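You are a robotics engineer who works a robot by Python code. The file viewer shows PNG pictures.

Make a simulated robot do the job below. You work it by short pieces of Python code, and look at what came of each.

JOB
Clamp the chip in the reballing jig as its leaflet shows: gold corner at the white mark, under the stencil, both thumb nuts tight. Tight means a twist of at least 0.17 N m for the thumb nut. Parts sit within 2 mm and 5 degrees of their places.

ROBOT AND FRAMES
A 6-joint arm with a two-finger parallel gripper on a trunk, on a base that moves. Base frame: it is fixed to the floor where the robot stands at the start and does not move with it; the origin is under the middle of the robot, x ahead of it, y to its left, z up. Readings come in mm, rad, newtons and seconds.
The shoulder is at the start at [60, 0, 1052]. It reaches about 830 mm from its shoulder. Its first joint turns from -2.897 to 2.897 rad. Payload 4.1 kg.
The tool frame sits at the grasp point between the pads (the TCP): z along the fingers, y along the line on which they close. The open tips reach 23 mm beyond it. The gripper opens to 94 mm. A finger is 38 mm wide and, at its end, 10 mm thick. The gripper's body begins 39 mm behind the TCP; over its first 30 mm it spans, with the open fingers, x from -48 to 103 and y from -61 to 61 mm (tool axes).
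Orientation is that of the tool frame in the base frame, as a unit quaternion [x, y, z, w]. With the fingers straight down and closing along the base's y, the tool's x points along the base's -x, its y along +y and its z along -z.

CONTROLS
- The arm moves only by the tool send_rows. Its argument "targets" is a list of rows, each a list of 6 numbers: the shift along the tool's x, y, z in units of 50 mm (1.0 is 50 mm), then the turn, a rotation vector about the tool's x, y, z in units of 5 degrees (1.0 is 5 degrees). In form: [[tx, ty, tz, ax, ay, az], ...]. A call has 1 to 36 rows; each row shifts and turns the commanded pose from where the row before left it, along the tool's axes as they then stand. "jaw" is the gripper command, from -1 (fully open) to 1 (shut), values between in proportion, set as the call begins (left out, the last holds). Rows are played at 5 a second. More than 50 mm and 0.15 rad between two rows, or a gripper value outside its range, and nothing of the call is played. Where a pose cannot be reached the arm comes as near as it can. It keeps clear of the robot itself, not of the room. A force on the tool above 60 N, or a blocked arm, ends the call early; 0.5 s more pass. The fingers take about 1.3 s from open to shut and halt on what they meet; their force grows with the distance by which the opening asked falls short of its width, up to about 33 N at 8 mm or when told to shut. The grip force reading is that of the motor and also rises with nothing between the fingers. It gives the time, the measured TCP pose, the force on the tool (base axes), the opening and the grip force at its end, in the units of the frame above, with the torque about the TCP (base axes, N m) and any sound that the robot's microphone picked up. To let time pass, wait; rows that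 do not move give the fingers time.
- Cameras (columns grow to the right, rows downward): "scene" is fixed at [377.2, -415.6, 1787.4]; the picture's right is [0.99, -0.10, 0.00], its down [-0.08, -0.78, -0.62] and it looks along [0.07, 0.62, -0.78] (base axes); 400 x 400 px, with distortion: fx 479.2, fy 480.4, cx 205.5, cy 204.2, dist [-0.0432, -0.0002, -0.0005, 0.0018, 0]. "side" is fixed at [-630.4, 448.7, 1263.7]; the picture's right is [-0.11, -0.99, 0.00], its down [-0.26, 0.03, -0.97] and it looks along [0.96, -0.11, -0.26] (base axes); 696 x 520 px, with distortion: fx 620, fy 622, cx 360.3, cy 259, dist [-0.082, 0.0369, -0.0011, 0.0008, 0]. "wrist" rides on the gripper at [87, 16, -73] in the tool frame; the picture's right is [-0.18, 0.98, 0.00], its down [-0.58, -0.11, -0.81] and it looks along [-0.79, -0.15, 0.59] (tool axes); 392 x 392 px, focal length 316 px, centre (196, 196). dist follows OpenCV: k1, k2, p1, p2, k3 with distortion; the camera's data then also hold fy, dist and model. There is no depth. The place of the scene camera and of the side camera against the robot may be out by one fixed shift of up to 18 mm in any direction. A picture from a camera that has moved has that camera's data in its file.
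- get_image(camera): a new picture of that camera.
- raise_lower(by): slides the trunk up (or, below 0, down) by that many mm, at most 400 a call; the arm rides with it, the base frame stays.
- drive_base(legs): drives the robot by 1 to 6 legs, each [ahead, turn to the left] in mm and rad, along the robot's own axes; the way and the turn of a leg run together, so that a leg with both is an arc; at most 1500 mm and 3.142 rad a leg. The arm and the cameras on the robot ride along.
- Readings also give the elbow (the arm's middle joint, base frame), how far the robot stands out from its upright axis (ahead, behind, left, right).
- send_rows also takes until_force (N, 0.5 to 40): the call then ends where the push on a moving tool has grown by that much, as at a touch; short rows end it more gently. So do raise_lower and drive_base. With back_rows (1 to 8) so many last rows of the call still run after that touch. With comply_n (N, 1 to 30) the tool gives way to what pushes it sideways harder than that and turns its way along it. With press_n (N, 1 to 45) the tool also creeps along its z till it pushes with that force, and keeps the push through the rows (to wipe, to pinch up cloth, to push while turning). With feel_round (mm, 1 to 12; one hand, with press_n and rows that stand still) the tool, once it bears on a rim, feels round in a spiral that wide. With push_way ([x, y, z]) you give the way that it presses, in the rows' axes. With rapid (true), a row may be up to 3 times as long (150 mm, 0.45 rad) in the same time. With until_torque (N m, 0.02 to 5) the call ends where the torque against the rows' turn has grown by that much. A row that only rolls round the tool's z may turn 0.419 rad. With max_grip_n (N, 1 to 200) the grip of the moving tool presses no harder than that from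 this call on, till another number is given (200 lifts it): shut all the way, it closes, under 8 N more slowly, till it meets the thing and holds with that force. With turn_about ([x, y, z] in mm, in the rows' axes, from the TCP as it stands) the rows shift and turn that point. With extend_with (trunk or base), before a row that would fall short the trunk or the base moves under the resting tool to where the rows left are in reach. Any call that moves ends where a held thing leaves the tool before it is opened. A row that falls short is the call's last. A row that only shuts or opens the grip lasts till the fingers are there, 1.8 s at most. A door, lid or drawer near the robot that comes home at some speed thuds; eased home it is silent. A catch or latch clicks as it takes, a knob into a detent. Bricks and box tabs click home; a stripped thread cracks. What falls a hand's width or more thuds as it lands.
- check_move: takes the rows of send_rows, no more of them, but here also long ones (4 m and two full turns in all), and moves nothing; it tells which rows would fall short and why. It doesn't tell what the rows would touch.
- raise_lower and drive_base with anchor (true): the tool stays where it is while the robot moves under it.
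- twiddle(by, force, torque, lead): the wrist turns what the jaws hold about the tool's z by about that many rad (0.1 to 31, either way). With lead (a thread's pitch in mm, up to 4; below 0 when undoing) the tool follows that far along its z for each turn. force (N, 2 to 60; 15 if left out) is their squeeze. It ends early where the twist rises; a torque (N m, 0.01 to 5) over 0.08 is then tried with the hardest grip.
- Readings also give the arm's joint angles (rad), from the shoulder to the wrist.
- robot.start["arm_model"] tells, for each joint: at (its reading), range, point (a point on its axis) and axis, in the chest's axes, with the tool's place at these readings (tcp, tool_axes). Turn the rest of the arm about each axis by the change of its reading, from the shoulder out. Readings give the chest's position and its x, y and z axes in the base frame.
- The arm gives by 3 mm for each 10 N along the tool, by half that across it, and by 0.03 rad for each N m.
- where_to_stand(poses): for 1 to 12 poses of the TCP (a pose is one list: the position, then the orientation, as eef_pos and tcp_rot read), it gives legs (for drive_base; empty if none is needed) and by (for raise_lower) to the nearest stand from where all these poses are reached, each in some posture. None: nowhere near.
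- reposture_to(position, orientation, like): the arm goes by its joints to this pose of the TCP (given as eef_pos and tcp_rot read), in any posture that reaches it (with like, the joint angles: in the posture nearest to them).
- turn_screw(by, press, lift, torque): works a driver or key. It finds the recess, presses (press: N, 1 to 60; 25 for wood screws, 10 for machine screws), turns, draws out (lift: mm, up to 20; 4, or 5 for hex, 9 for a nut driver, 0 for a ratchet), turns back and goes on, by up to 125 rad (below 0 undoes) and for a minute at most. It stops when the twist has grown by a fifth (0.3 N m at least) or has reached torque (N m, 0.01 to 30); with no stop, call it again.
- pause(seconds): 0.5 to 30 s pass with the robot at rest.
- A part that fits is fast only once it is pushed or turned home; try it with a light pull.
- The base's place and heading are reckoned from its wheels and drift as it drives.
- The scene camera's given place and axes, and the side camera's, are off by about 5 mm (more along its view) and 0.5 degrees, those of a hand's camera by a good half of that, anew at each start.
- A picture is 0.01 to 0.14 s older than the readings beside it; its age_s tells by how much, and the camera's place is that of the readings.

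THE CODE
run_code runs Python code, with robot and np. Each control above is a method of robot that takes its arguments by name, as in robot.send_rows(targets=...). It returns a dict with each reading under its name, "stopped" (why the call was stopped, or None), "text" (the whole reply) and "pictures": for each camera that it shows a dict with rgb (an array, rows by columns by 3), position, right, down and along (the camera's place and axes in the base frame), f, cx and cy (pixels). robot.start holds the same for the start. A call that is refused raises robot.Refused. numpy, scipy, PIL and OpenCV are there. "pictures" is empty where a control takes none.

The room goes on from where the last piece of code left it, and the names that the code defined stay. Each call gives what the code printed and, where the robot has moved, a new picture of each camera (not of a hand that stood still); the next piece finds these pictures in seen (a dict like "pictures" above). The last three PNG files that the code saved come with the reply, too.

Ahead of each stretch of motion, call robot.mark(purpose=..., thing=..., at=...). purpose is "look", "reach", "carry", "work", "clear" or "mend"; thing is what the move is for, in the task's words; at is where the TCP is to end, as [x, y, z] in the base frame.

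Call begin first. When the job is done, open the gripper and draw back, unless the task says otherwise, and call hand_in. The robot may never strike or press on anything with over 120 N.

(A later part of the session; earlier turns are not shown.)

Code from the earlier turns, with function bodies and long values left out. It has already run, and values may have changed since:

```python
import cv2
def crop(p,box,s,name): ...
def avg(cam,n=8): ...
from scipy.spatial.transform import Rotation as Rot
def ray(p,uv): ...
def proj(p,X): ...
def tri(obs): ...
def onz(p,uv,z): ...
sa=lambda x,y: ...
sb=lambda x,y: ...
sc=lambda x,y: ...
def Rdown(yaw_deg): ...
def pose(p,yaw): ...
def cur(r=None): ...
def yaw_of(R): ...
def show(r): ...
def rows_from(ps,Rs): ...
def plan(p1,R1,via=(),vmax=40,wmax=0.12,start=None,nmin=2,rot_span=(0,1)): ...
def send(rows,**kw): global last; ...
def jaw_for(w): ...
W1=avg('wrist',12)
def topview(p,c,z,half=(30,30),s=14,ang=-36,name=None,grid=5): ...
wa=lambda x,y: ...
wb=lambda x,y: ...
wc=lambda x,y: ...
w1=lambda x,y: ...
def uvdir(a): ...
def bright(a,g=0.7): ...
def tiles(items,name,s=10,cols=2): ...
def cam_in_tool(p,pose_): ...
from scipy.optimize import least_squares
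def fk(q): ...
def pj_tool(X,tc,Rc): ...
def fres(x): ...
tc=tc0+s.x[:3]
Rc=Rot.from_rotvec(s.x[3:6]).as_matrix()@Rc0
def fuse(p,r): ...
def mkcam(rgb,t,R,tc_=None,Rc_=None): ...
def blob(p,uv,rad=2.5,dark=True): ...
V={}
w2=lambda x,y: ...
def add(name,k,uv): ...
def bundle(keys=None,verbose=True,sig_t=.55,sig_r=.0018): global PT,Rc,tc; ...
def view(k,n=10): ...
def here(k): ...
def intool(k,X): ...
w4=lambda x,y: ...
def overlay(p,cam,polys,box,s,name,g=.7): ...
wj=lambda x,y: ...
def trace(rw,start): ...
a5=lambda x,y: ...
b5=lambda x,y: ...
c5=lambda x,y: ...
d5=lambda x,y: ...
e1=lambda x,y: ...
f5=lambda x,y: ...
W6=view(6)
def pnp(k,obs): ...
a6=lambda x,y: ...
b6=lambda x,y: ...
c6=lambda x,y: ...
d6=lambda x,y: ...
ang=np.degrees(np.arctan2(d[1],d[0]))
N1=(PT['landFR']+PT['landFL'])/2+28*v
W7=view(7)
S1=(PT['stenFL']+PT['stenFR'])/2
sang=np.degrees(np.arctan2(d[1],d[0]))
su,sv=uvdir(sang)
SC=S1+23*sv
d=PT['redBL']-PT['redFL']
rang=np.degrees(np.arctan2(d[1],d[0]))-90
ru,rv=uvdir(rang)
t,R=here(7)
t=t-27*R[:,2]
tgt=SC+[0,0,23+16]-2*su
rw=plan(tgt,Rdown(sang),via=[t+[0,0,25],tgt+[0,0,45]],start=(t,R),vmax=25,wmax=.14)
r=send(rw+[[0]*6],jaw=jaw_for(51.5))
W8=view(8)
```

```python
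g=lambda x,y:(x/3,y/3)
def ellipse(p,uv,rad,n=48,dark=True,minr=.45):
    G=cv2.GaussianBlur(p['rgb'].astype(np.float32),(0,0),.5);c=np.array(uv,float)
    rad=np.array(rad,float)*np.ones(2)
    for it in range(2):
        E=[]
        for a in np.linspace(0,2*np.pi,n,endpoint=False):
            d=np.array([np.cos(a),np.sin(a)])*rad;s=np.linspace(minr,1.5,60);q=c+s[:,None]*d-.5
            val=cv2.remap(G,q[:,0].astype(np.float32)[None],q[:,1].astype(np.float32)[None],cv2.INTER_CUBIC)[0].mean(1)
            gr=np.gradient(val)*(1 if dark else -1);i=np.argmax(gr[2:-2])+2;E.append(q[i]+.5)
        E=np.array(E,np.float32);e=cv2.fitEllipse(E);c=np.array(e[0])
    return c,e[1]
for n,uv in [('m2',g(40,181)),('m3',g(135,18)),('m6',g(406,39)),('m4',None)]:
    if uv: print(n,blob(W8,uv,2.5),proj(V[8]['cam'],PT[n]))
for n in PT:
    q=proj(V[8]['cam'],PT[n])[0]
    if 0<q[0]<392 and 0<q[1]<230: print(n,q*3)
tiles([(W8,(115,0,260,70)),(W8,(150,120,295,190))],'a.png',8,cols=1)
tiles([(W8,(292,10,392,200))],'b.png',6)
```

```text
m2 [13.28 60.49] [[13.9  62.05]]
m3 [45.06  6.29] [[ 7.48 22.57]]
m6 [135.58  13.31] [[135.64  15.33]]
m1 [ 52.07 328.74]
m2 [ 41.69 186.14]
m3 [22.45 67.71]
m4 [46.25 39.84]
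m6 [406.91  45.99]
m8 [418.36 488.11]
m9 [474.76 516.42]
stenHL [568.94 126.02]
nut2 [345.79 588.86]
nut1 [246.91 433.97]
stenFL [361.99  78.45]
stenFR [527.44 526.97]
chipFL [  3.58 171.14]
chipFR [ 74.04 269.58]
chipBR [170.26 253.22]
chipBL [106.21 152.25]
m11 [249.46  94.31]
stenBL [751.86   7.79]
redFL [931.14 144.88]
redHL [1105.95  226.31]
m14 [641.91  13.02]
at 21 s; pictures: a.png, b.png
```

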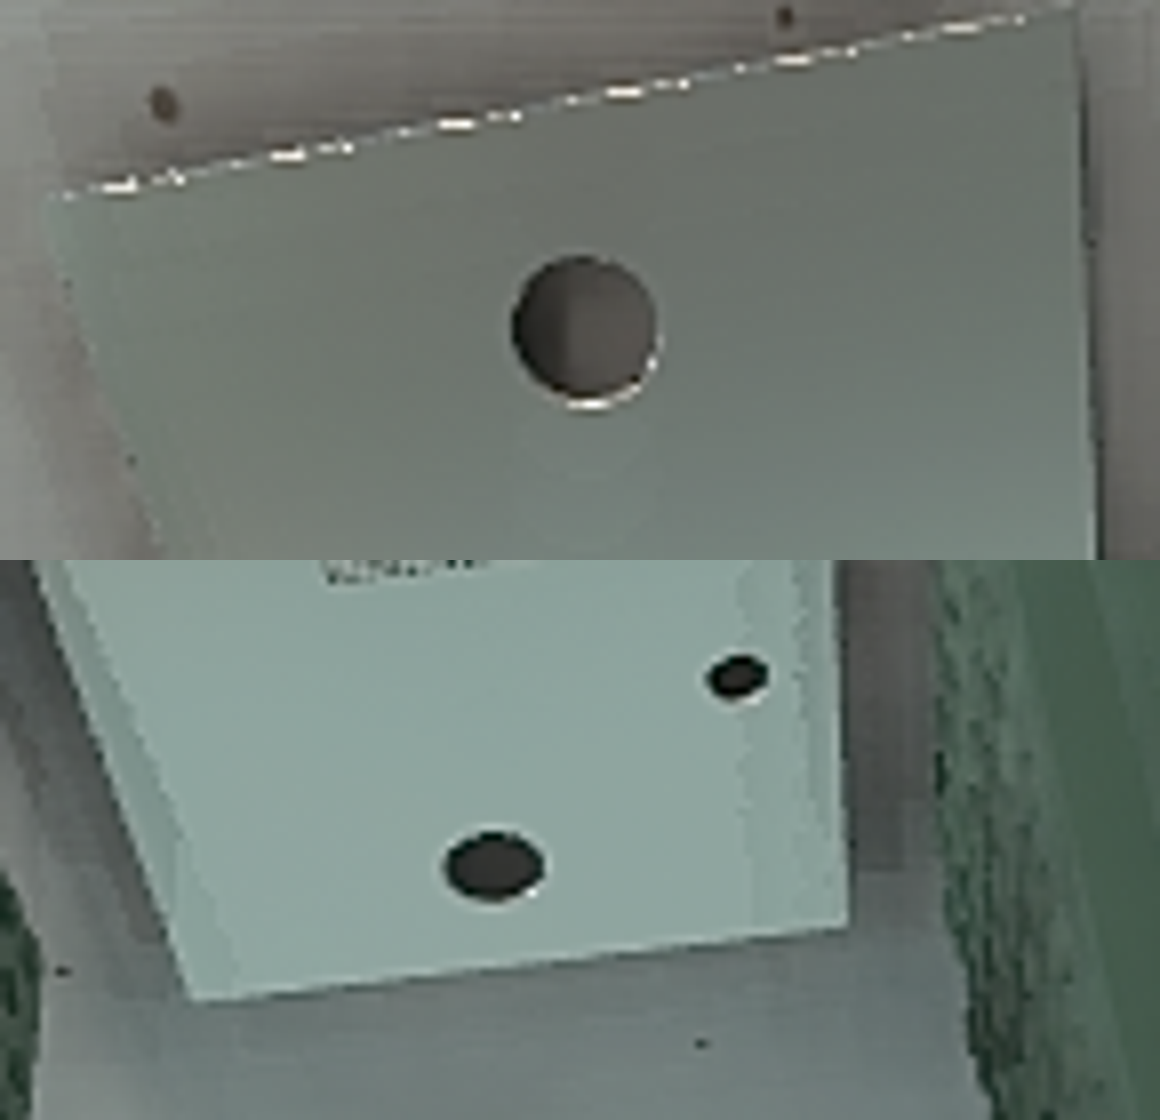

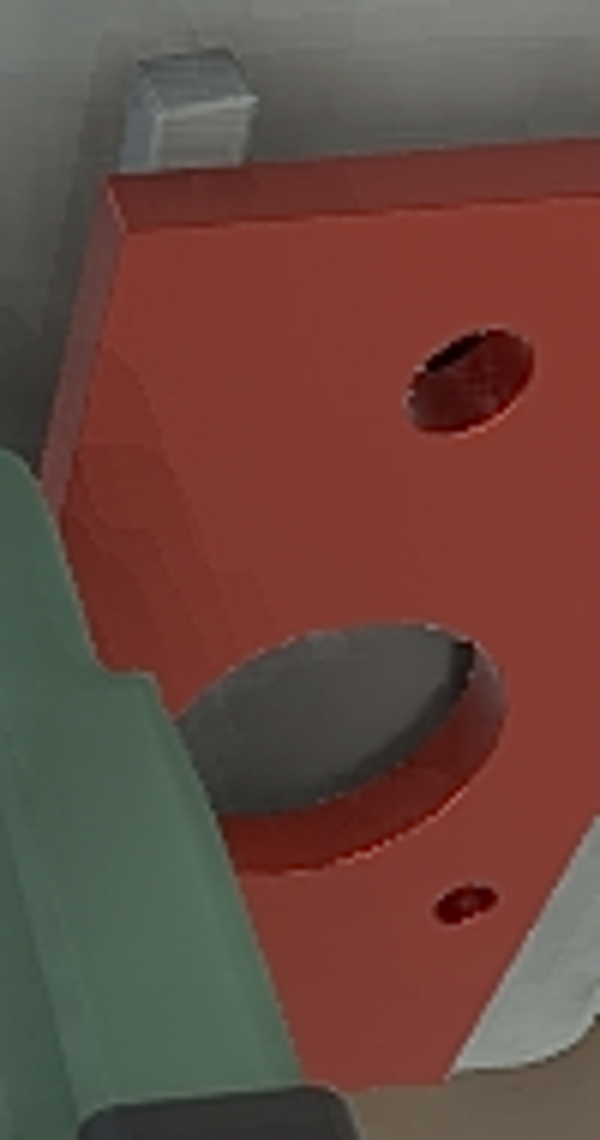

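```python
a8=lambda x,y:(115+x/8,y/8);b8=lambda x,y:(150+x/8,120+(y-560)/8);c8=lambda x,y:(292+x/6,10+y/6)
for n,uv in [('m1',g(50,325)),('m2',g(40,181)),('m3',g(21,61)),('m4',g(44,33)),('m6',g(406,39)),('m11',g(250,89)),('m14',g(640,6)),('m9',g(473,514))]:
    add(n,8,blob(W8,uv,2.2))
add('stenHL',8,a8(586,331));add('stenFL',8,a8(45,200));add('stenBL',8,a8(1077,8));add('stenFR',8,b8(193,1003))
add('stenHP',8,b8(738,679));add('stenHP',1,blob(W1,wc(422,472),3.2))
add('redFL',8,c8(127,233));add('redHL',8,c8(470,381));add('nut1',8,g(247,431))
bundle()
cam=V[8]['cam'];zs=PT['stenHL'][2]
HR=onz(cam,b8(494,868),zs);BR=onz(cam,b8(850,926),zs)
Sc=np.array([PT['stenFL'],PT['stenFR'],BR,PT['stenBL']])
print('stencil corners in tool',intool(8,Sc),'holes',intool(8,[PT['stenHL'],HR]),np.linalg.norm(HR-PT['stenHL']))
d=PT['redBL']-PT['redFL'];rang=np.degrees(np.arctan2(d[1],d[0]))-90;ru,rv=uvdir(rang)
print(rang,'red front edge',intool(8,[PT['redFL']+k*ru for k in (0,20,40,60)]))
```

```text
view 1 [528.12  73.29 987.08] d [-0.02  0.52 -0.61] yaw 53.93 [-0.0039, -0.0033, -1.0]
view 2 [575.87  49.44 920.19] d [ 0.38 -0.55  0.11] yaw 52.81 [0.001, 0.0056, -1.0]
view 3 [577.27  44.92 887.1 ] d [-0.42 -0.3  -0.12] yaw 53.82 [0.0005, -0.0029, -1.0]
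view 4 [575.65  45.89 880.62] d [-0.12  0.17  0.14] yaw 53.73 [-0.0018, -0.001, -1.0]
view 5 [524.84 165.26 907.97] d [0.26 0.68 0.18] yaw 52.87 [0.0027, -0.0001, -1.0]
view 6 [524.78 165.92 893.45] d [-0.36 -0.34  0.34] yaw 52.86 [0.002, -0.0001, -1.0]
view 7 [525.07 166.16 892.85] d [ 0. -0. -0.] yaw 52.86 [0.0024, -0.001, -1.0]
view 8 [645.23  84.2  899.89] d [ 0.27 -0.11 -0.1 ] yaw -36.39 [-0.0055, 0.0005, -1.0]
tc [ 90.73  13.73 -76.54] rot [0.0003, -0.002, 0.0017] [18.38 22.73  0.96]
m1 [583.22  19.49 853.74] sd [0.36 0.29 0.57] {1: [0.1, 0.0], 2: [-0.0, 0.0], 3: [-0.1, 0.0], 4: [-0.0, 0.0], 8: [-0.1, -0.1]}
m2 [573.71  44.09 853.73] sd [0.33 0.28 0.56] {1: [-0.1, -0.0], 2: [0.1, -0.0], 3: [0.0, 0.0], 4: [-0.0, 0.0], 8: [0.0, 0.1]}
m3 [566.54  59.25 853.72] sd [0.33 0.29 0.56] {1: [0.1, 0.2], 2: [0.0, -0.1], 8: [-0.0, 0.1]}
m4 [567.55  64.77 853.74] sd [0.33 0.29 0.56] {1: [0.2, -0.1], 2: [0.1, 0.0], 8: [0.1, 0.1]}
m6 [600.4   94.39 853.72] sd [0.39 0.31 0.56] {1: [0.2, -0.1], 2: [0.1, -0.0], 8: [0.0, 0.1]}
m8 [647.52  28.31 853.74] sd [0.53 0.34 0.57] {1: [0.0, 0.1], 2: [-0.0, -0.1]}
m9 [660.4   29.07 853.74] sd [0.53 0.34 0.57] {1: [0.1, -0.1], 2: [-0.0, 0.0], 8: [0.0, 0.0]}
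stenHL [619.2  102.72 860.79] sd [0.43 0.32 0.55] {1: [-0.1, 0.0], 2: [-0.1, -0.0], 3: [-0.1, -0.1], 8: [0.0, -0.1]}
nut2 [647.01   7.09 866.54] sd [0.56 0.33 0.57] {1: [0.0, 0.0], 2: [-0.0, 0.0], 3: [-0.0, -0.0], 4: [0.0, -0.1]}
nut1 [613.23  33.02 866.53] sd [0.41 0.3  0.56] {1: [0.1, -0.0], 2: [-0.1, 0.1], 8: [-0.0, -0.0]}
stenFL [597.58  90.49 860.68] sd [0.38 0.31 0.56] {1: [-0.3, 0.4], 2: [0.1, 0.2], 8: [-0.2, -0.0]}
stenFR [664.74  39.8  860.78] sd [0.54 0.34 0.56] {1: [-0.1, -0.3], 2: [0.0, 0.0], 8: [0.1, -0.1]}
chipFL [569.81  49.4  861.44] sd [0.37 0.32 0.63] {1: [-0.1, 0.1], 2: [0.0, 0.2], 3: [0.1, -0.3]}
chipFR [581.73  40.4  861.41] sd [0.4  0.31 0.63] {1: [-0.1, -0.2], 2: [-0.2, -0.0], 3: [0.2, 0.2]}
chipBR [590.59  52.3  861.43] sd [0.43 0.33 0.63] {1: [0.1, 0.1], 2: [-0.2, -0.1], 3: [0.1, 0.0]}
chipBL [578.55  61.01 861.43] sd [0.39 0.34 0.63] {1: [-0.1, 0.1], 2: [0.1, 0.2], 3: [0.0, -0.2]}
screwR [575.08 135.53 856.89] sd [0.4  0.37 0.58] {1: [0.1, -0.1], 2: [-0.2, 0.1], 3: [-0.1, 0.2], 4: [0.0, 0.1], 5: [0.2, -0.3], 6: [-0.1, -0.0]}
studRtop [554.08 150.78 887.03] sd [0.45 0.75 0.77] {1: [-0.1, 0.1], 2: [0.1, -0.1]}
m10 [565.86  26.06 853.74] sd [0.33 0.29 0.57] {3: [-0.2, 0.0], 2: [0.1, -0.0], 4: [0.0, 0.0]}
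m11 [589.08  75.71 853.71] sd [0.36 0.3  0.56] {3: [-0.1, 0.0], 2: [0.1, 0.1], 8: [-0.1, 0.0]}
landFR [547.17 122.05 869.25] sd [0.36 0.35 0.58] {1: [0.5, 0.1], 2: [0.1, -0.3], 5: [-0.6, 0.1], 6: [0.1, 0.1]}
jigBR [584.68 169.79 867.09] sd [0.65 1.01 0.99] {1: [0.2, -0.2], 2: [-0.2, 0.1]}
pin [553.29 173.23 872.85] sd [0.5  0.93 0.9 ] {1: [0.1, -0.1], 2: [-0.0, 0.1]}
nestBRo [543.7  172.86 869.32] sd [0.43 0.69 0.71] {1: [-0.0, -0.1], 2: [0.0, 0.1]}
jigFRbot [546.18 117.8  850.04] sd [0.36 0.35 0.63] {1: [-0.2, -0.1], 2: [0.1, 0.1], 5: [0.3, 0.0], 6: [-0.2, -0.0]}
jigFLbot [473.05 172.51 850.04] sd [0.38 0.55 0.65] {5: [-0.2, 0.0], 1: [-0.1, -0.0], 6: [0.2, -0.0]}
triA [503.2  161.9  869.29] sd [0.36 0.49 0.6 ] {5: [0.0, -0.1], 1: [-0.0, 0.1]}
triB [509.11 157.41 869.3 ] sd [0.36 0.47 0.6 ] {5: [0.1, 0.0], 1: [-0.1, -0.1]}
triC [507.54 167.76 869.29] sd [0.37 0.51 0.6 ] {5: [0.0, 0.0], 1: [-0.1, -0.1]}
nestFRo [530.89 155.75 869.32] sd [0.44 0.5  0.71] {5: [-0.0, 0.1], 1: [0.1, -0.1]}
nestFRi [530.07 158.71 869.34] sd [0.44 0.51 0.71] {5: [0.1, -0.0], 1: [-0.2, 0.0]}
stenBL [625.16 127.05 860.72] sd [0.46 0.35 0.56] {5: [-0.2, -0.0], 1: [0.2, 0.1], 6: [-0.2, 0.1], 8: [0.0, -0.1]}
redFL [651.16 133.85 867.59] sd [0.57 0.37 0.61] {5: [-0.2, 0.4], 1: [-1.6, 0.1], 6: [0.0, -0.1], 8: [-0.0, -0.4]}
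redBL [682.9  169.18 867.58] sd [0.78 0.53 0.61] {5: [-0.1, -0.0], 1: [0.1, 0.1]}
redHL [675.99 143.4  867.59] sd [0.66 0.41 0.61] {5: [0.3, -0.1], 1: [0.0, -0.0], 6: [0.3, -0.0], 8: [-0.1, 0.3]}
m12 [637.89 160.85 853.72] sd [0.59 0.45 0.57] {5: [-0.0, -0.1], 1: [0.0, -0.2], 6: [-0.0, 0.3]}
m13 [649.68 173.26 853.74] sd [0.64 0.5  0.57] {5: [0.1, 0.1], 1: [-0.0, -0.0], 6: [-0.0, -0.1]}
tabR [589.81 139.03 854.4 ] sd [0.45 0.39 0.6 ] {5: [0.2, -0.1], 1: [0.4, 0.6], 2: [-0.3, 0.0], 3: [0.1, 0.1], 6: [-0.3, -0.3]}
landFL [476.7  174.84 869.29] sd [0.38 0.55 0.6 ] {6: [-0.1, -0.1], 5: [0.1, 0.1]}
screwL [482.15 205.76 856.89] sd [0.41 0.64 0.6 ] {6: [0.0, 0.0], 5: [-0.0, -0.0]}
m14 [618.68 116.54 853.79] sd [0.45 0.33 0.57] {6: [0.1, -0.1], 5: [0.0, -0.3], 8: [0.1, 0.1]}
studLtop [503.36 190.39 887.03] sd [0.47 0.8  0.78] {6: [-0.1, 0.0], 5: [0.1, -0.0]}
jigBL [511.4  224.95 867.08] sd [0.59 1.14 1.  ] {6: [-0.1, 0.3], 5: [0.1, -0.3]}
seamR [531.43 133.97 869.32] sd [0.35 0.39 0.59] {6: [0.2, 0.0], 5: [-0.2, 0.2], 2: [-0.1, -0.6]}
stenHP [669.45  86.2  860.77] sd [0.56 0.35 0.56] {8: [0.1, -0.0], 1: [-0.0, -0.2]}
stencil corners in tool [[ 41.9  -23.1   39.48]
 [-42.24 -24.06  38.99]
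 [-42.44  22.    38.84]
 [ 41.39  22.7   39.3 ]] holes [[ 31.75  -0.43  39.25]
 [-32.36  -1.08  38.95]] 64.12265728439114
-41.926877212132844 red front edge [[ 24.53  43.57  32.3 ]
 [  4.62  41.64  32.21]
 [-15.28  39.71  32.12]
 [-35.19  37.78  32.03]]
at 21 s; pictures: none, as the robot has not moved
```

```python
d=HR-PT['stenHL'];sang=np.degrees(np.arctan2(d[1],d[0]));SC=(HR+PT['stenHL'])/2;print(sang,SC)
tgt=SC+[0,0,20.9]
robot.mark(purpose='reach',thing='stencil',at=tgt.tolist())
rw=plan(tgt,Rdown(sang),via=[tgt+[0,0,8]],start=here(8),vmax=7)
r=send(rw+[[0]*6],until_force=5)
if not r['stopped']:
    r=send([[0]*6],jaw=1,max_grip_n=7)
W9=view(9)
tiles([(W9,(70,0,330,230))],'a.png',5)
```

```text
-36.974969623221035 [644.81  83.43 860.79]
t 22.2 pos [644.2  81.7 878.6] yaw -36.83 zax [0.0044, 0.0006, -1.0] F [-0.4, 0.0, 0.0] T [0.01, 0.0, 0.04] w 51.4 gf 0.1 stopped None
t 23.9 pos [644.4  82.  878.5] yaw -36.83 zax [0.0044, 0.0006, -1.0] F [-0.4, 0.4, 0.5] T [-0.01, -0.01, 0.01] w 45.5 gf 6.3 stopped None
view 9 fused [644.31  82.72 879.23] yaw -36.84 [0.0043, -0.0002, -1.0] | [644.4  82.  878.5] [644.94  83.82 879.97] [643.58  82.36 879.22]
at 24 s; pictures: scene, wrist, side, a.png
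```

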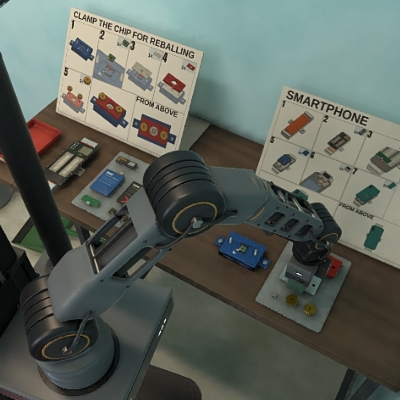

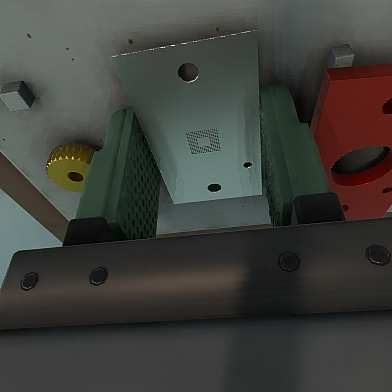

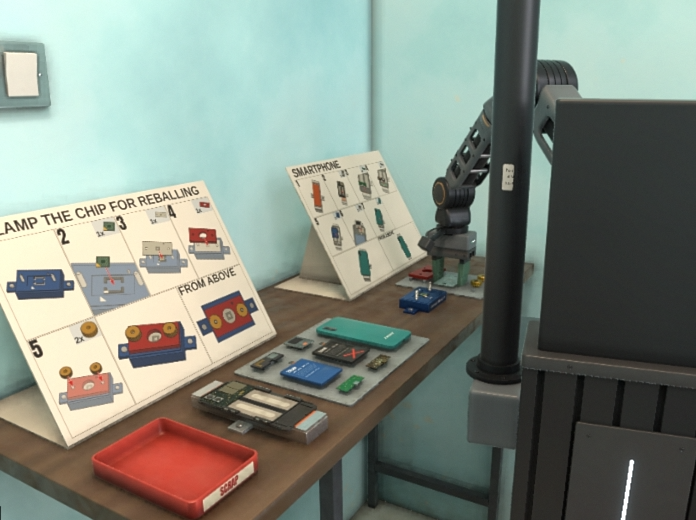

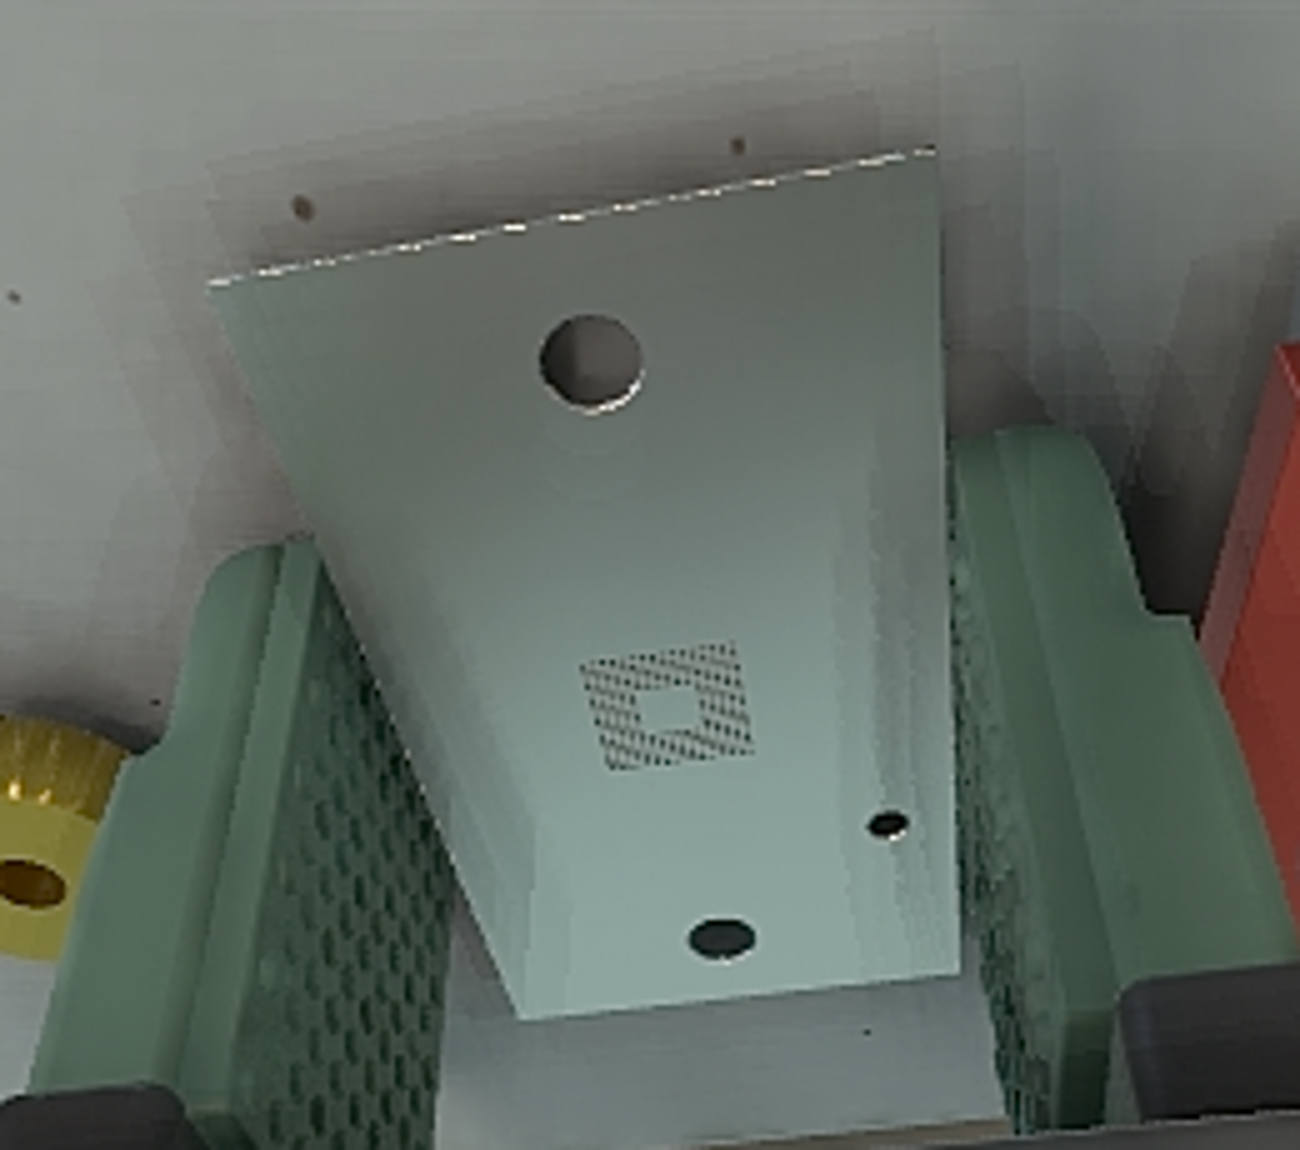

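```python
a9=lambda x,y:(70+x/5,y/5)
# stencil model: (along u, along v)
HPm=[(PT['stenHP']-SC)@uvdir(sang)[0],(PT['stenHP']-SC)@uvdir(sang)[1]];print(HPm)
def fit_held(obs,x0):
    def res(x):
        R=Rot.from_rotvec(x[3:]).as_matrix()
        return np.concatenate([pj_tool(x[:3]+R@np.array([-m[0],m[1],m[2] if len(m)>2 else 0]),tc,Rc)[0]-uv for m,uv in obs])
    s=least_squares(res,np.r_[x0,0,0,0]);print('held at',s.x[:3],'rot deg',np.degrees(s.x[3:]),'res',s.fun)
    return s.x[:3],Rot.from_rotvec(s.x[3:]).as_matrix()
sobs=[((-42,-23),a9(207,286)),((-42,23),a9(938,152)),((42,-23),a9(520,1021)),((42,23),a9(961,973)),((-32,0),a9(592,364)),((32,0),a9(722,939)),(HPm,a9(888,825)),((0,0),a9(668,709))]
ht,hR=fit_held(sobs,[0,0,19])
d=PT['landFR']-PT['landFL'];ang=np.degrees(np.arctan2(d[1],d[0]));u,v=uvdir(ang)
N1=(PT['landFR']+PT['landFL'])/2+28*v;print(ang,N1,(PT['screwL']+PT['screwR'])/2,(PT['studLtop']+PT['studRtop'])/2,[( (PT[n]-N1)@u,(PT[n]-N1)@v,PT[n][2]-N1[2]) for n in ['studLtop','studRtop','pin','screwL','screwR']])
```

```text
[np.float64(18.017731869053407), np.float64(17.034262832436692)]
held at [-0.24 -0.18 18.77] rot deg [0.19 0.29 0.21] res [-0.08 -0.07 -0.11 -0.12 -0.02 -0.09 -0.29 -0.05  0.02  0.21  0.04  0.12  0.08  0.13  0.37 -0.12]
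-36.83835128596887 [528.72 170.86 869.27] [528.61 170.64 856.89] [528.72 170.59 887.03] [(np.float64(-32.010004817417936), np.float64(0.4303176463899719), np.float64(17.760700563998967)), (np.float64(32.33352991898095), np.float64(-0.8564004757234752), np.float64(17.760757190631125)), (np.float64(18.24101239189974), np.float64(16.628989953138614), np.float64(3.5822406474558193)), (np.float64(-58.199586521547815), np.float64(0.006833678942688571), np.float64(-12.382999857986874)), (np.float64(58.28242855339745), np.float64(-0.4718319658832946), np.float64(-12.38228566768555))]
at 24 s; pictures: none, as the robot has not moved
```

```python
JC=np.array([528.7,170.7,869.3]);JA=-36.9;u,v=uvdir(JA)
R1=Rdown(JA)@hR.T
tgt=JC+[0,0,17.8+8.6]-R1@ht
t,R=here(9)
robot.mark(purpose='carry',thing='stencil',at=tgt.tolist())
rw=plan(tgt,R1,via=[t+[0,0,80],tgt+[0,0,50]],start=(t,R),vmax=22);print(tgt,len(rw));print(trace(rw,(t,R))[0])
r=send(rw+[[0]*6])
W10=view(10)
tiles([(W10,(40,0,340,230))],'a.png',4)
```

```text
[528.5  171.   914.47] 12
[[644.31  82.72 879.23]
 [643.88  83.05 887.44]
 [641.46  84.89 899.71]
 [635.27  89.61 913.87]
 [624.62  97.73 927.07]
 [610.4  108.57 937.3 ]
 [594.12 120.98 943.86]
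 [577.17 133.9  946.67]
 [560.79 146.38 945.78]
 [546.28 157.45 941.15]
 [535.27 165.84 932.88]
 [529.61 170.15 922.55]
 [528.5  171.   914.47]]
t 26.9 pos [530.6 172.1 917.6] yaw -36.98 zax [0.0044, 0.0006, -1.0] F [0.8, 0.0, 0.4] T [-0.03, 0.01, 0.0] w 45.5 gf 6.9 stopped None
view 10 fused [530.35 172.19 917.09] yaw -36.85 [0.0037, 0.0009, -1.0] | [530.6 172.1 917.6] [530.69 172.58 917.67] [529.74 171.89 916.01]
at 27 s; pictures: scene, wrist, side, a.png
```

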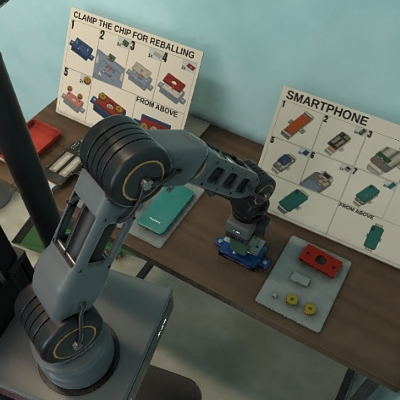

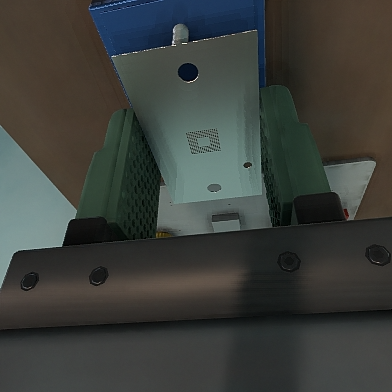

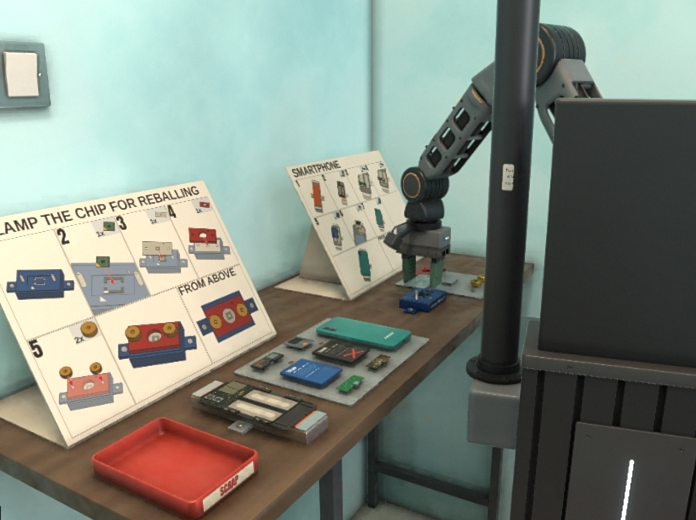

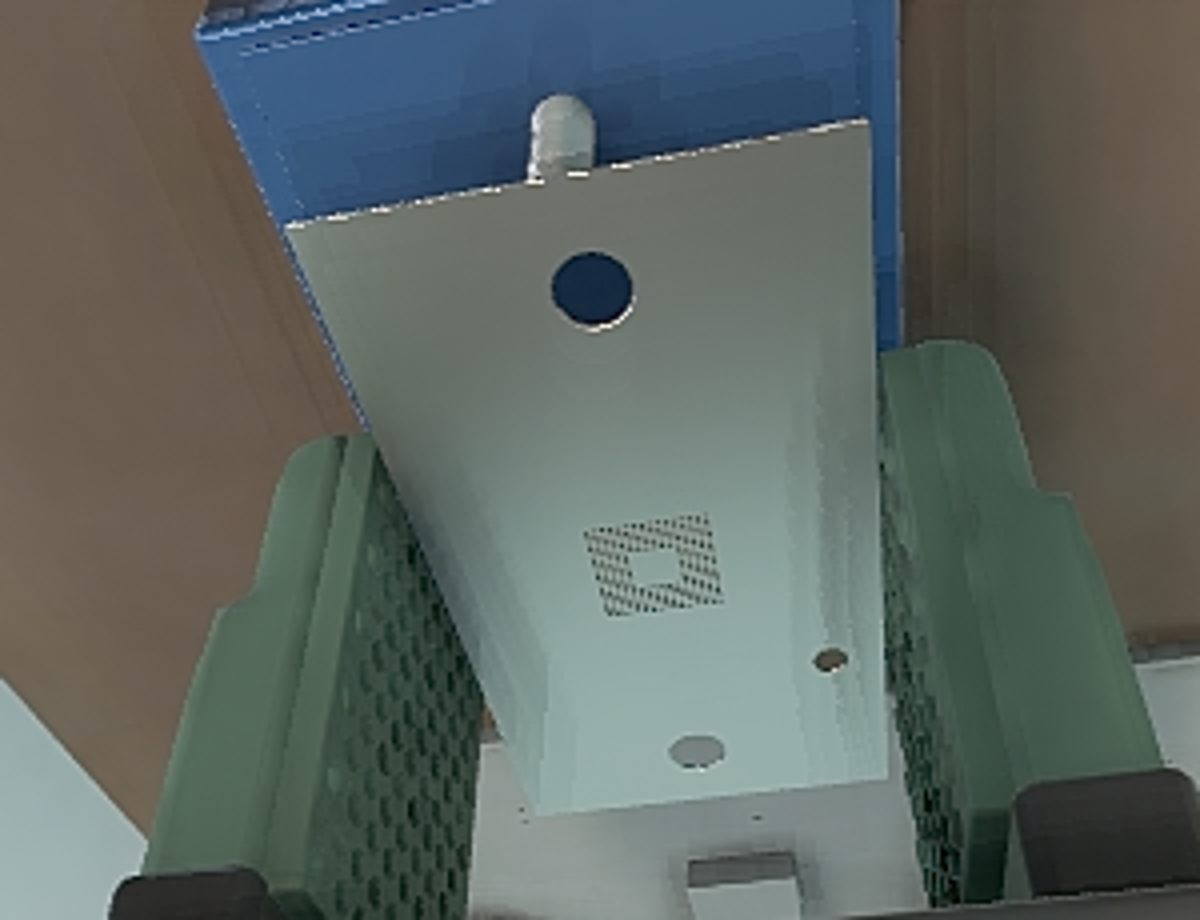

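```python
def J(a,b,c=0): return JC+a*u+b*v+[0,0,c]
def circ(c,r,n=24): return [c+r*np.array([np.cos(a),np.sin(a),0]) for a in np.linspace(0,2*np.pi,n,endpoint=False)]
def jigpolys(): return [[J(-44,-28),J(44,-28),J(44,28),J(-44,28)],[J(-46,-31,-1.2),J(46,-31,-1.2),J(46,31,-1.2),J(-46,31,-1.2)],circ(J(-32,0),3),circ(J(-32,0,17.8),2),circ(J(32,0),3),circ(J(32,0,17.8),2)]
overlay(W10,V[10]['cam'],jigpolys(),(80,0,280,110),7,'a.png')
overlay(W6,V[6]['cam'],jigpolys(),(65,55,335,195),5,'b.png')
for n in PT:
    q=proj(V[10]['cam'],PT[n])[0]
    if 0<q[0]<392 and 0<q[1]<235 and n[0] in 'mlr': print(n,q)
tiles([(W10,(150,185,392,245))],'c.png',6)
```

```text
m1 [126.57 229.08]
m2 [133.   213.78]
m3 [136.06 202.47]
m4 [141.23 199.92]
m6 [199.18 200.04]
m10 [112.99 219.06]
m11 [172.24 204.64]
landFR [165.31 166.27]
redFL [284.52 218.88]
redBL [349.78 215.4 ]
redHL [313.55 225.45]
m12 [302.5 180.3]
m13 [327.31 179.2 ]
landFL [102.61  10.45]
m14 [236.94 196.96]
at 27 s; pictures: a.png, b.png, c.png
```

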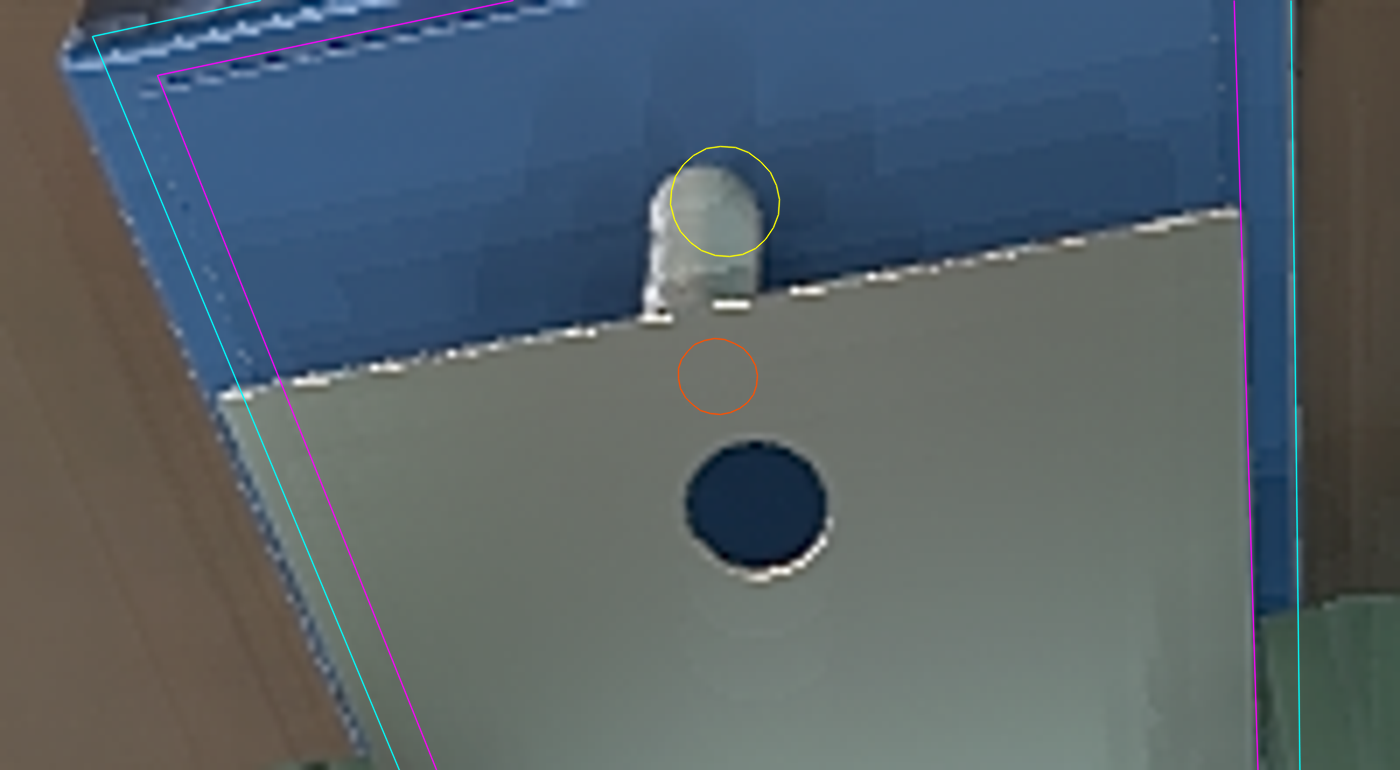

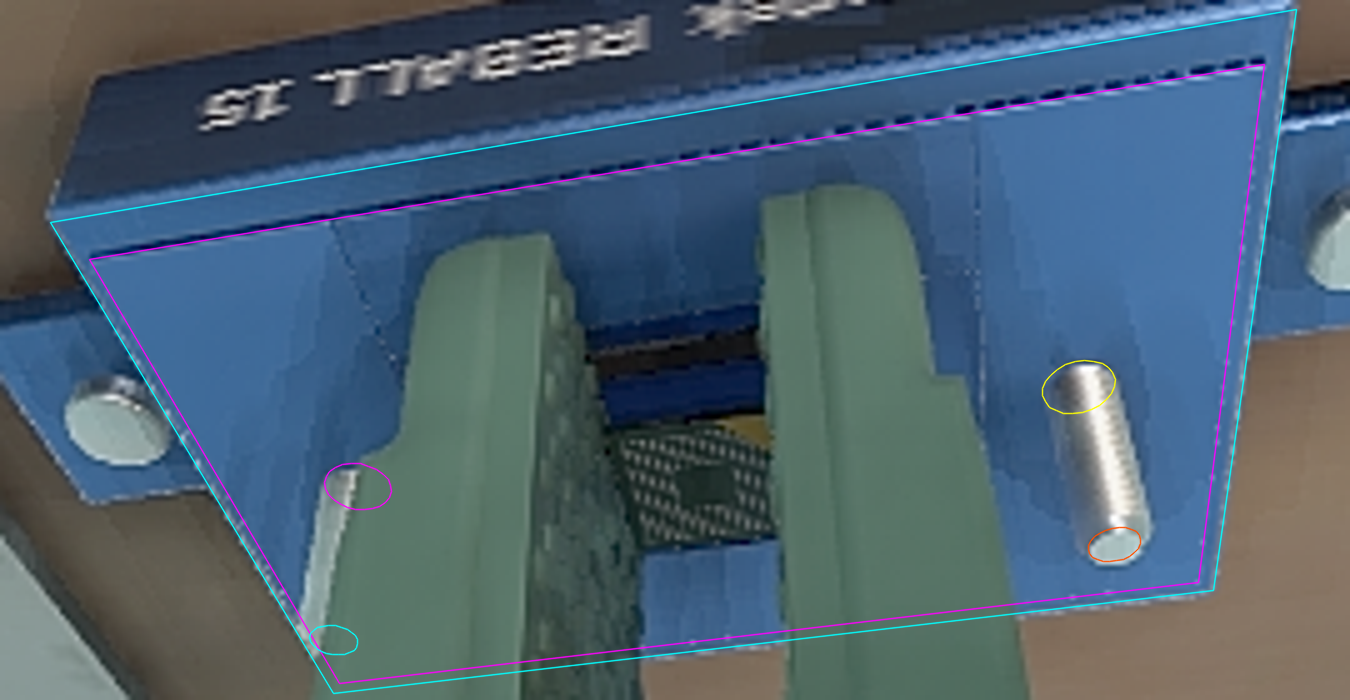

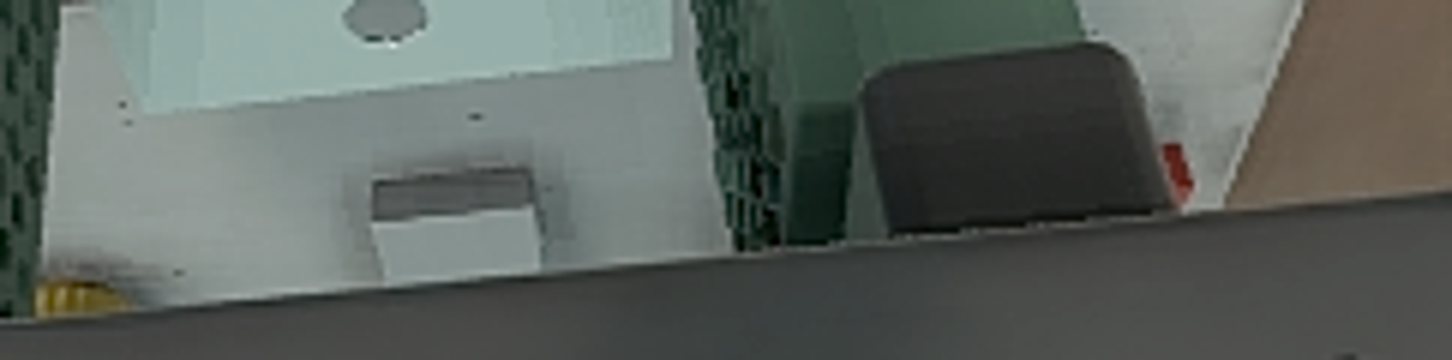

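```python
def pnp2(k,obs,lines=(),st=1.0,sr=.003):
    t0,R0=V[k]['t'],V[k]['R']
    def res(x):
        R=Rot.from_rotvec(x[3:]).as_matrix()@R0;t=t0+x[:3];pr=lambda X:pj_tool(R.T@(np.array(X)-t),tc,Rc)[0]
        e=[(pr(X)-uv)/.3 for X,uv in obs]
        for A,B,uv in lines:
            a,b=pr(A),pr(B);d=(b-a)/np.linalg.norm(b-a);w=np.array(uv)-a;e.append([(d[0]*w[1]-d[1]*w[0])/.35])
        return np.r_[np.concatenate(e),x[:3]/st,x[3:]/sr]
    s=least_squares(res,np.zeros(6),loss='soft_l1',f_scale=2);x=s.x
    V[k]['ft']=t0+x[:3];V[k]['fR']=Rot.from_rotvec(x[3:]).as_matrix()@R0;V[k]['cam']=mkcam(V[k]['p']['rgb'],V[k]['ft'],V[k]['fR'])
    print('pnp',k,V[k]['ft'],'sd',np.sqrt(np.diag(np.linalg.inv(s.jac.T@s.jac)))[:3],'yaw %.2f'%yaw_of(V[k]['fR']),np.round(V[k]['fR'][:,2],4).tolist(),'res px',s.fun[:-6]*.3)
a10=lambda x,y:(80+x/7,y/7);c10=lambda x,y:(150+x/6,185+y/6)
LB=(J(-44,28),J(44,28));LF=(J(-44,-28),J(44,-28));LL=(J(-44,-28),J(-44,28))
BB=(J(-46,32,-1.6),J(46,32,-1.6));BF=(J(-46,-32,-1.6),J(46,-32,-1.6))
pnp2(10,[(J(-44,-28),a10(140,97)),(J(-32,0),a10(705,221)),(PT['m11'],c10(128,122)),(PT['m14'],c10(512,74)),(PT['redBL'],c10(1194,185))],
 [(*LL,a10(580,3)),(*LB,a10(1215,38)),(*LB,a10(1220,88)),(*LB,a10(1224,180)),(*LF,a10(172,185)),(*LF,a10(210,275)),(*LF,a10(245,358)),(*BF,a10(365,755)),(*BF,a10(95,150)),(*BB,a10(1301,600)),(*BB,a10(1295,5))])
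print('studs in tool',intool(10,[J(-32,0,17.8),J(32,0,17.8)]),'holes',ht+hR@[32,0,0],ht+hR@[-32,0,0])
print(np.abs(W10['rgb'][120:200,180:260].astype(int)-W9['rgb'][120:200,180:260]).mean(),blob(W10,(214.4,187.8),8.5),blob(W9,(214.4,187.8),8.5))
overlay(W10,V[10]['cam'],jigpolys(),(80,0,280,110),7,'a.png')
```

```text
pnp 10 [530.45 173.25 916.13] sd [0.09 0.13 0.16] yaw -36.95 [0.0087, -0.0019, -1.0] res px [-0.34 -0.06  0.34  0.01  0.01  0.04  0.65  0.28 -0.21 -0.02  0.01  0.3  -0.07 -0.14  0.27  0.2   0.14 -0.47  0.08 -0.21 -0.38]
studs in tool [[ 32.1   -3.23  28.75]
 [-31.9   -3.17  29.27]] holes [31.76 -0.06 18.61] [-32.24  -0.3   18.94]
12.6859375 [214.32 188.  ] [214.38 187.73]
at 27 s; pictures: a.png
```

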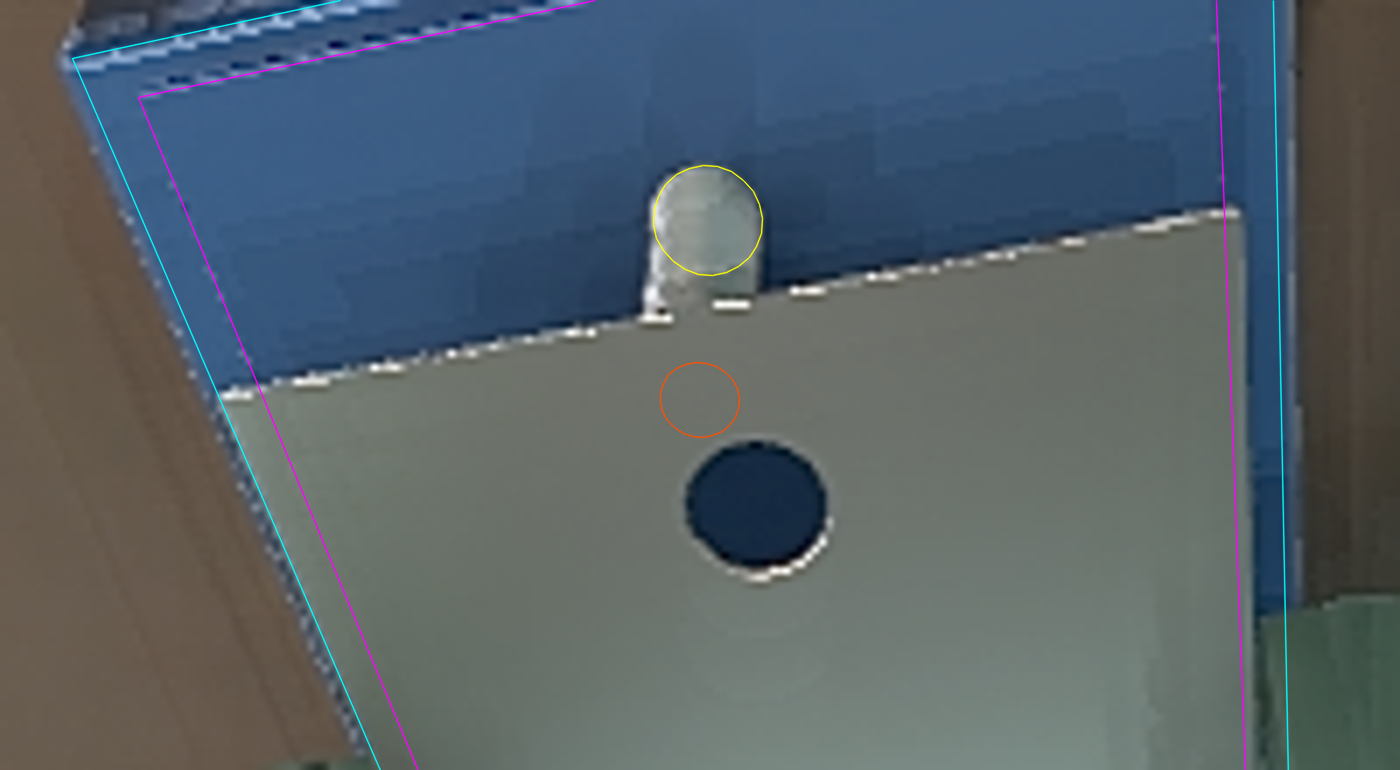

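```python
t,R=here(10);d=np.array([.34,-3.02,8.2])
robot.mark(purpose='carry',thing='stencil',at=(t+R@d).tolist())
r=send([[d[0]*.7/50,d[1]*.7/50,d[2]*.35/50,0,0,-.1/5],[d[0]*.3/50,d[1]*.3/50,d[2]*.4/50,0,0,0],[0,0,d[2]*.25/50,0,0,0],[0]*6])
W11=view(11)
overlay(W11,V[11]['cam'],jigpolys(),(80,0,280,110),7,'a.png')
tiles([(W11,(150,165,392,245))],'c.png',6)
```

```text
t 27.8 pos [528.1 170.2 907.4] yaw -36.83 zax [0.0044, 0.0006, -1.0] F [0.2, -0.3, -1.4] T [0.0, 0.0, 0.0] w 45.5 gf 6.8 stopped None
view 11 fused [527.98 170.34 907.71] yaw -36.87 [0.0049, 0.0005, -1.0] | [528.1 170.2 907.4] [528.05 171.13 908.16] [527.79 169.68 907.58]
at 28 s; pictures: scene, wrist, side, a.png, c.png
```

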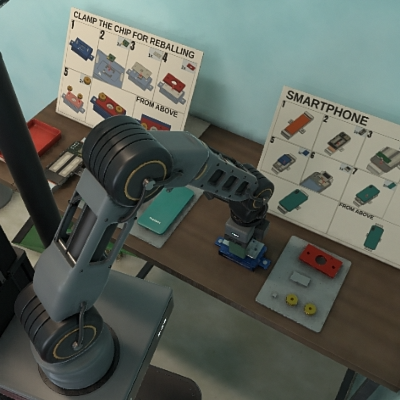

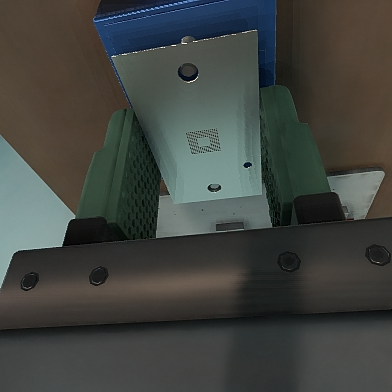

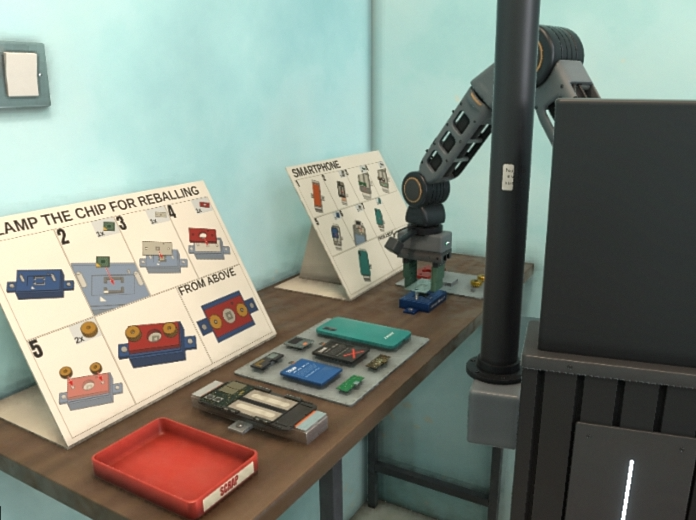

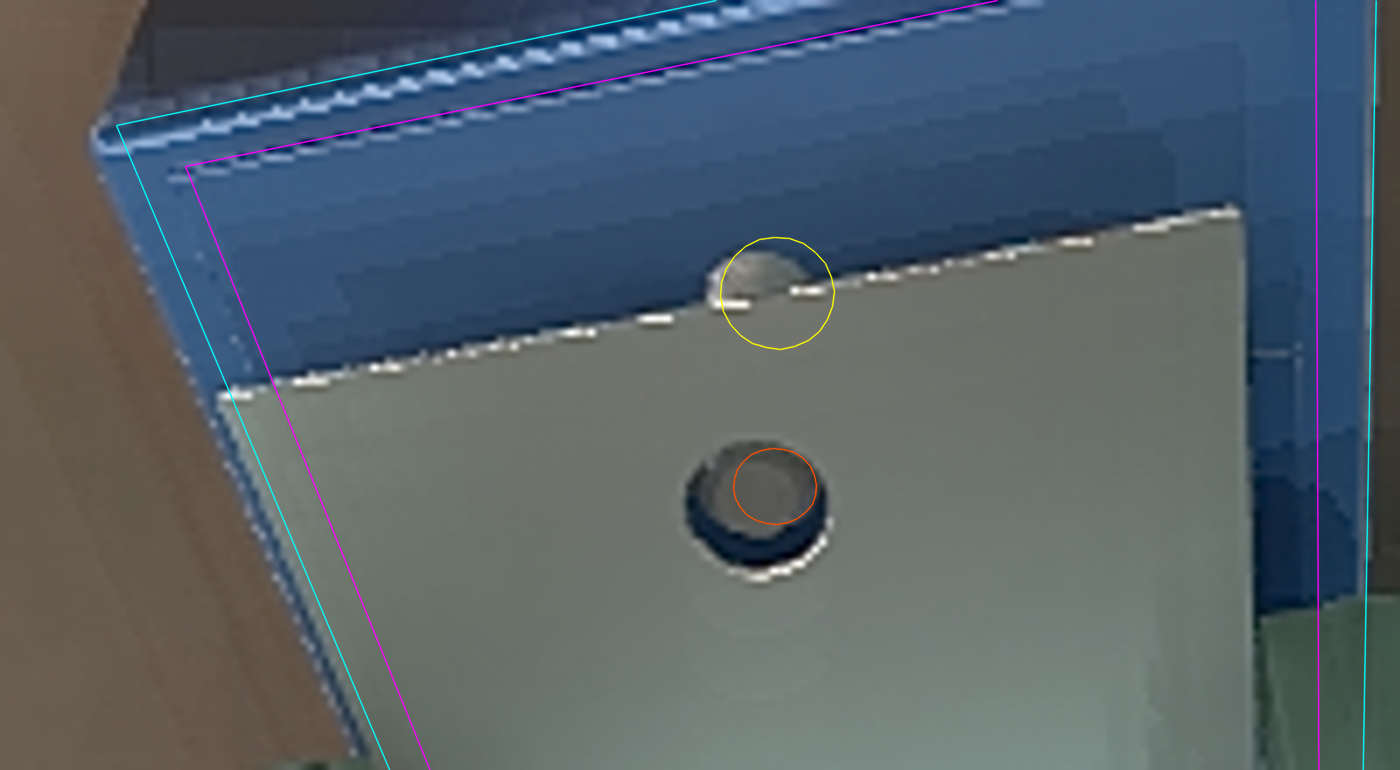

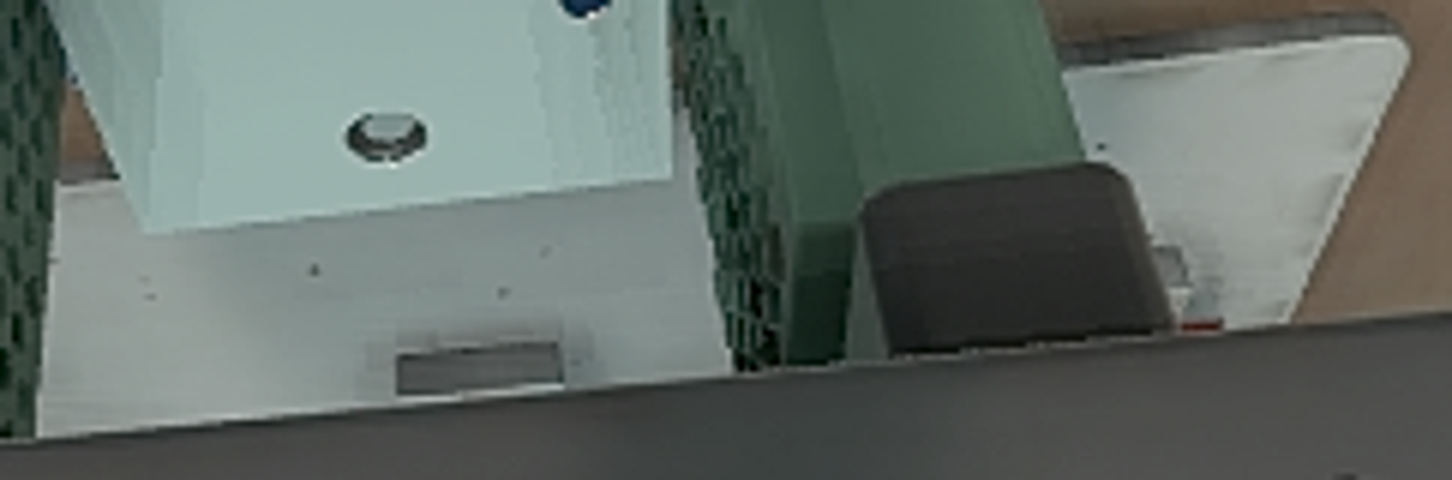

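```python
t,R=V[11]['t'],V[11]['R']
robot.mark(purpose='carry',thing='stencil',at=[528.3,170.6,893])
dn=R.T@np.array([0,0,-1.])
steps=[1,1,1.5,2,2.5,2.5,2,1.5,1,1,1]
rw=[[float(a) for a in dn*s/50]+[0,0,0] for s in steps];rw[0][0]+=.15/50;rw[0][1]+=.1/50
r=send(rw,until_force=3)
W12=view(12)
tiles([(W12,(70,0,330,230))],'a.png',5)
```

```text
t 29.1 pos [527.6 170.7 906.6] yaw -36.83 zax [0.0063, 0.0, -1.0] F [1.6, -1.0, 0.5] T [0.0, -0.02, 0.03] w 45.5 gf 6.7 stopped stopped in row 4: the force on the tool changed by as much as was asked; the commanded pose now lies on the row's line, as far along as the tool got
view 12 fused [527.42 170.71 906.11] yaw -36.89 [0.0059, -0.0002, -1.0] | [527.6 170.7 906.6] [527.61 171.37 905.97] [527.05 170.07 905.76]
at 29 s; pictures: scene, wrist, side, a.png
```

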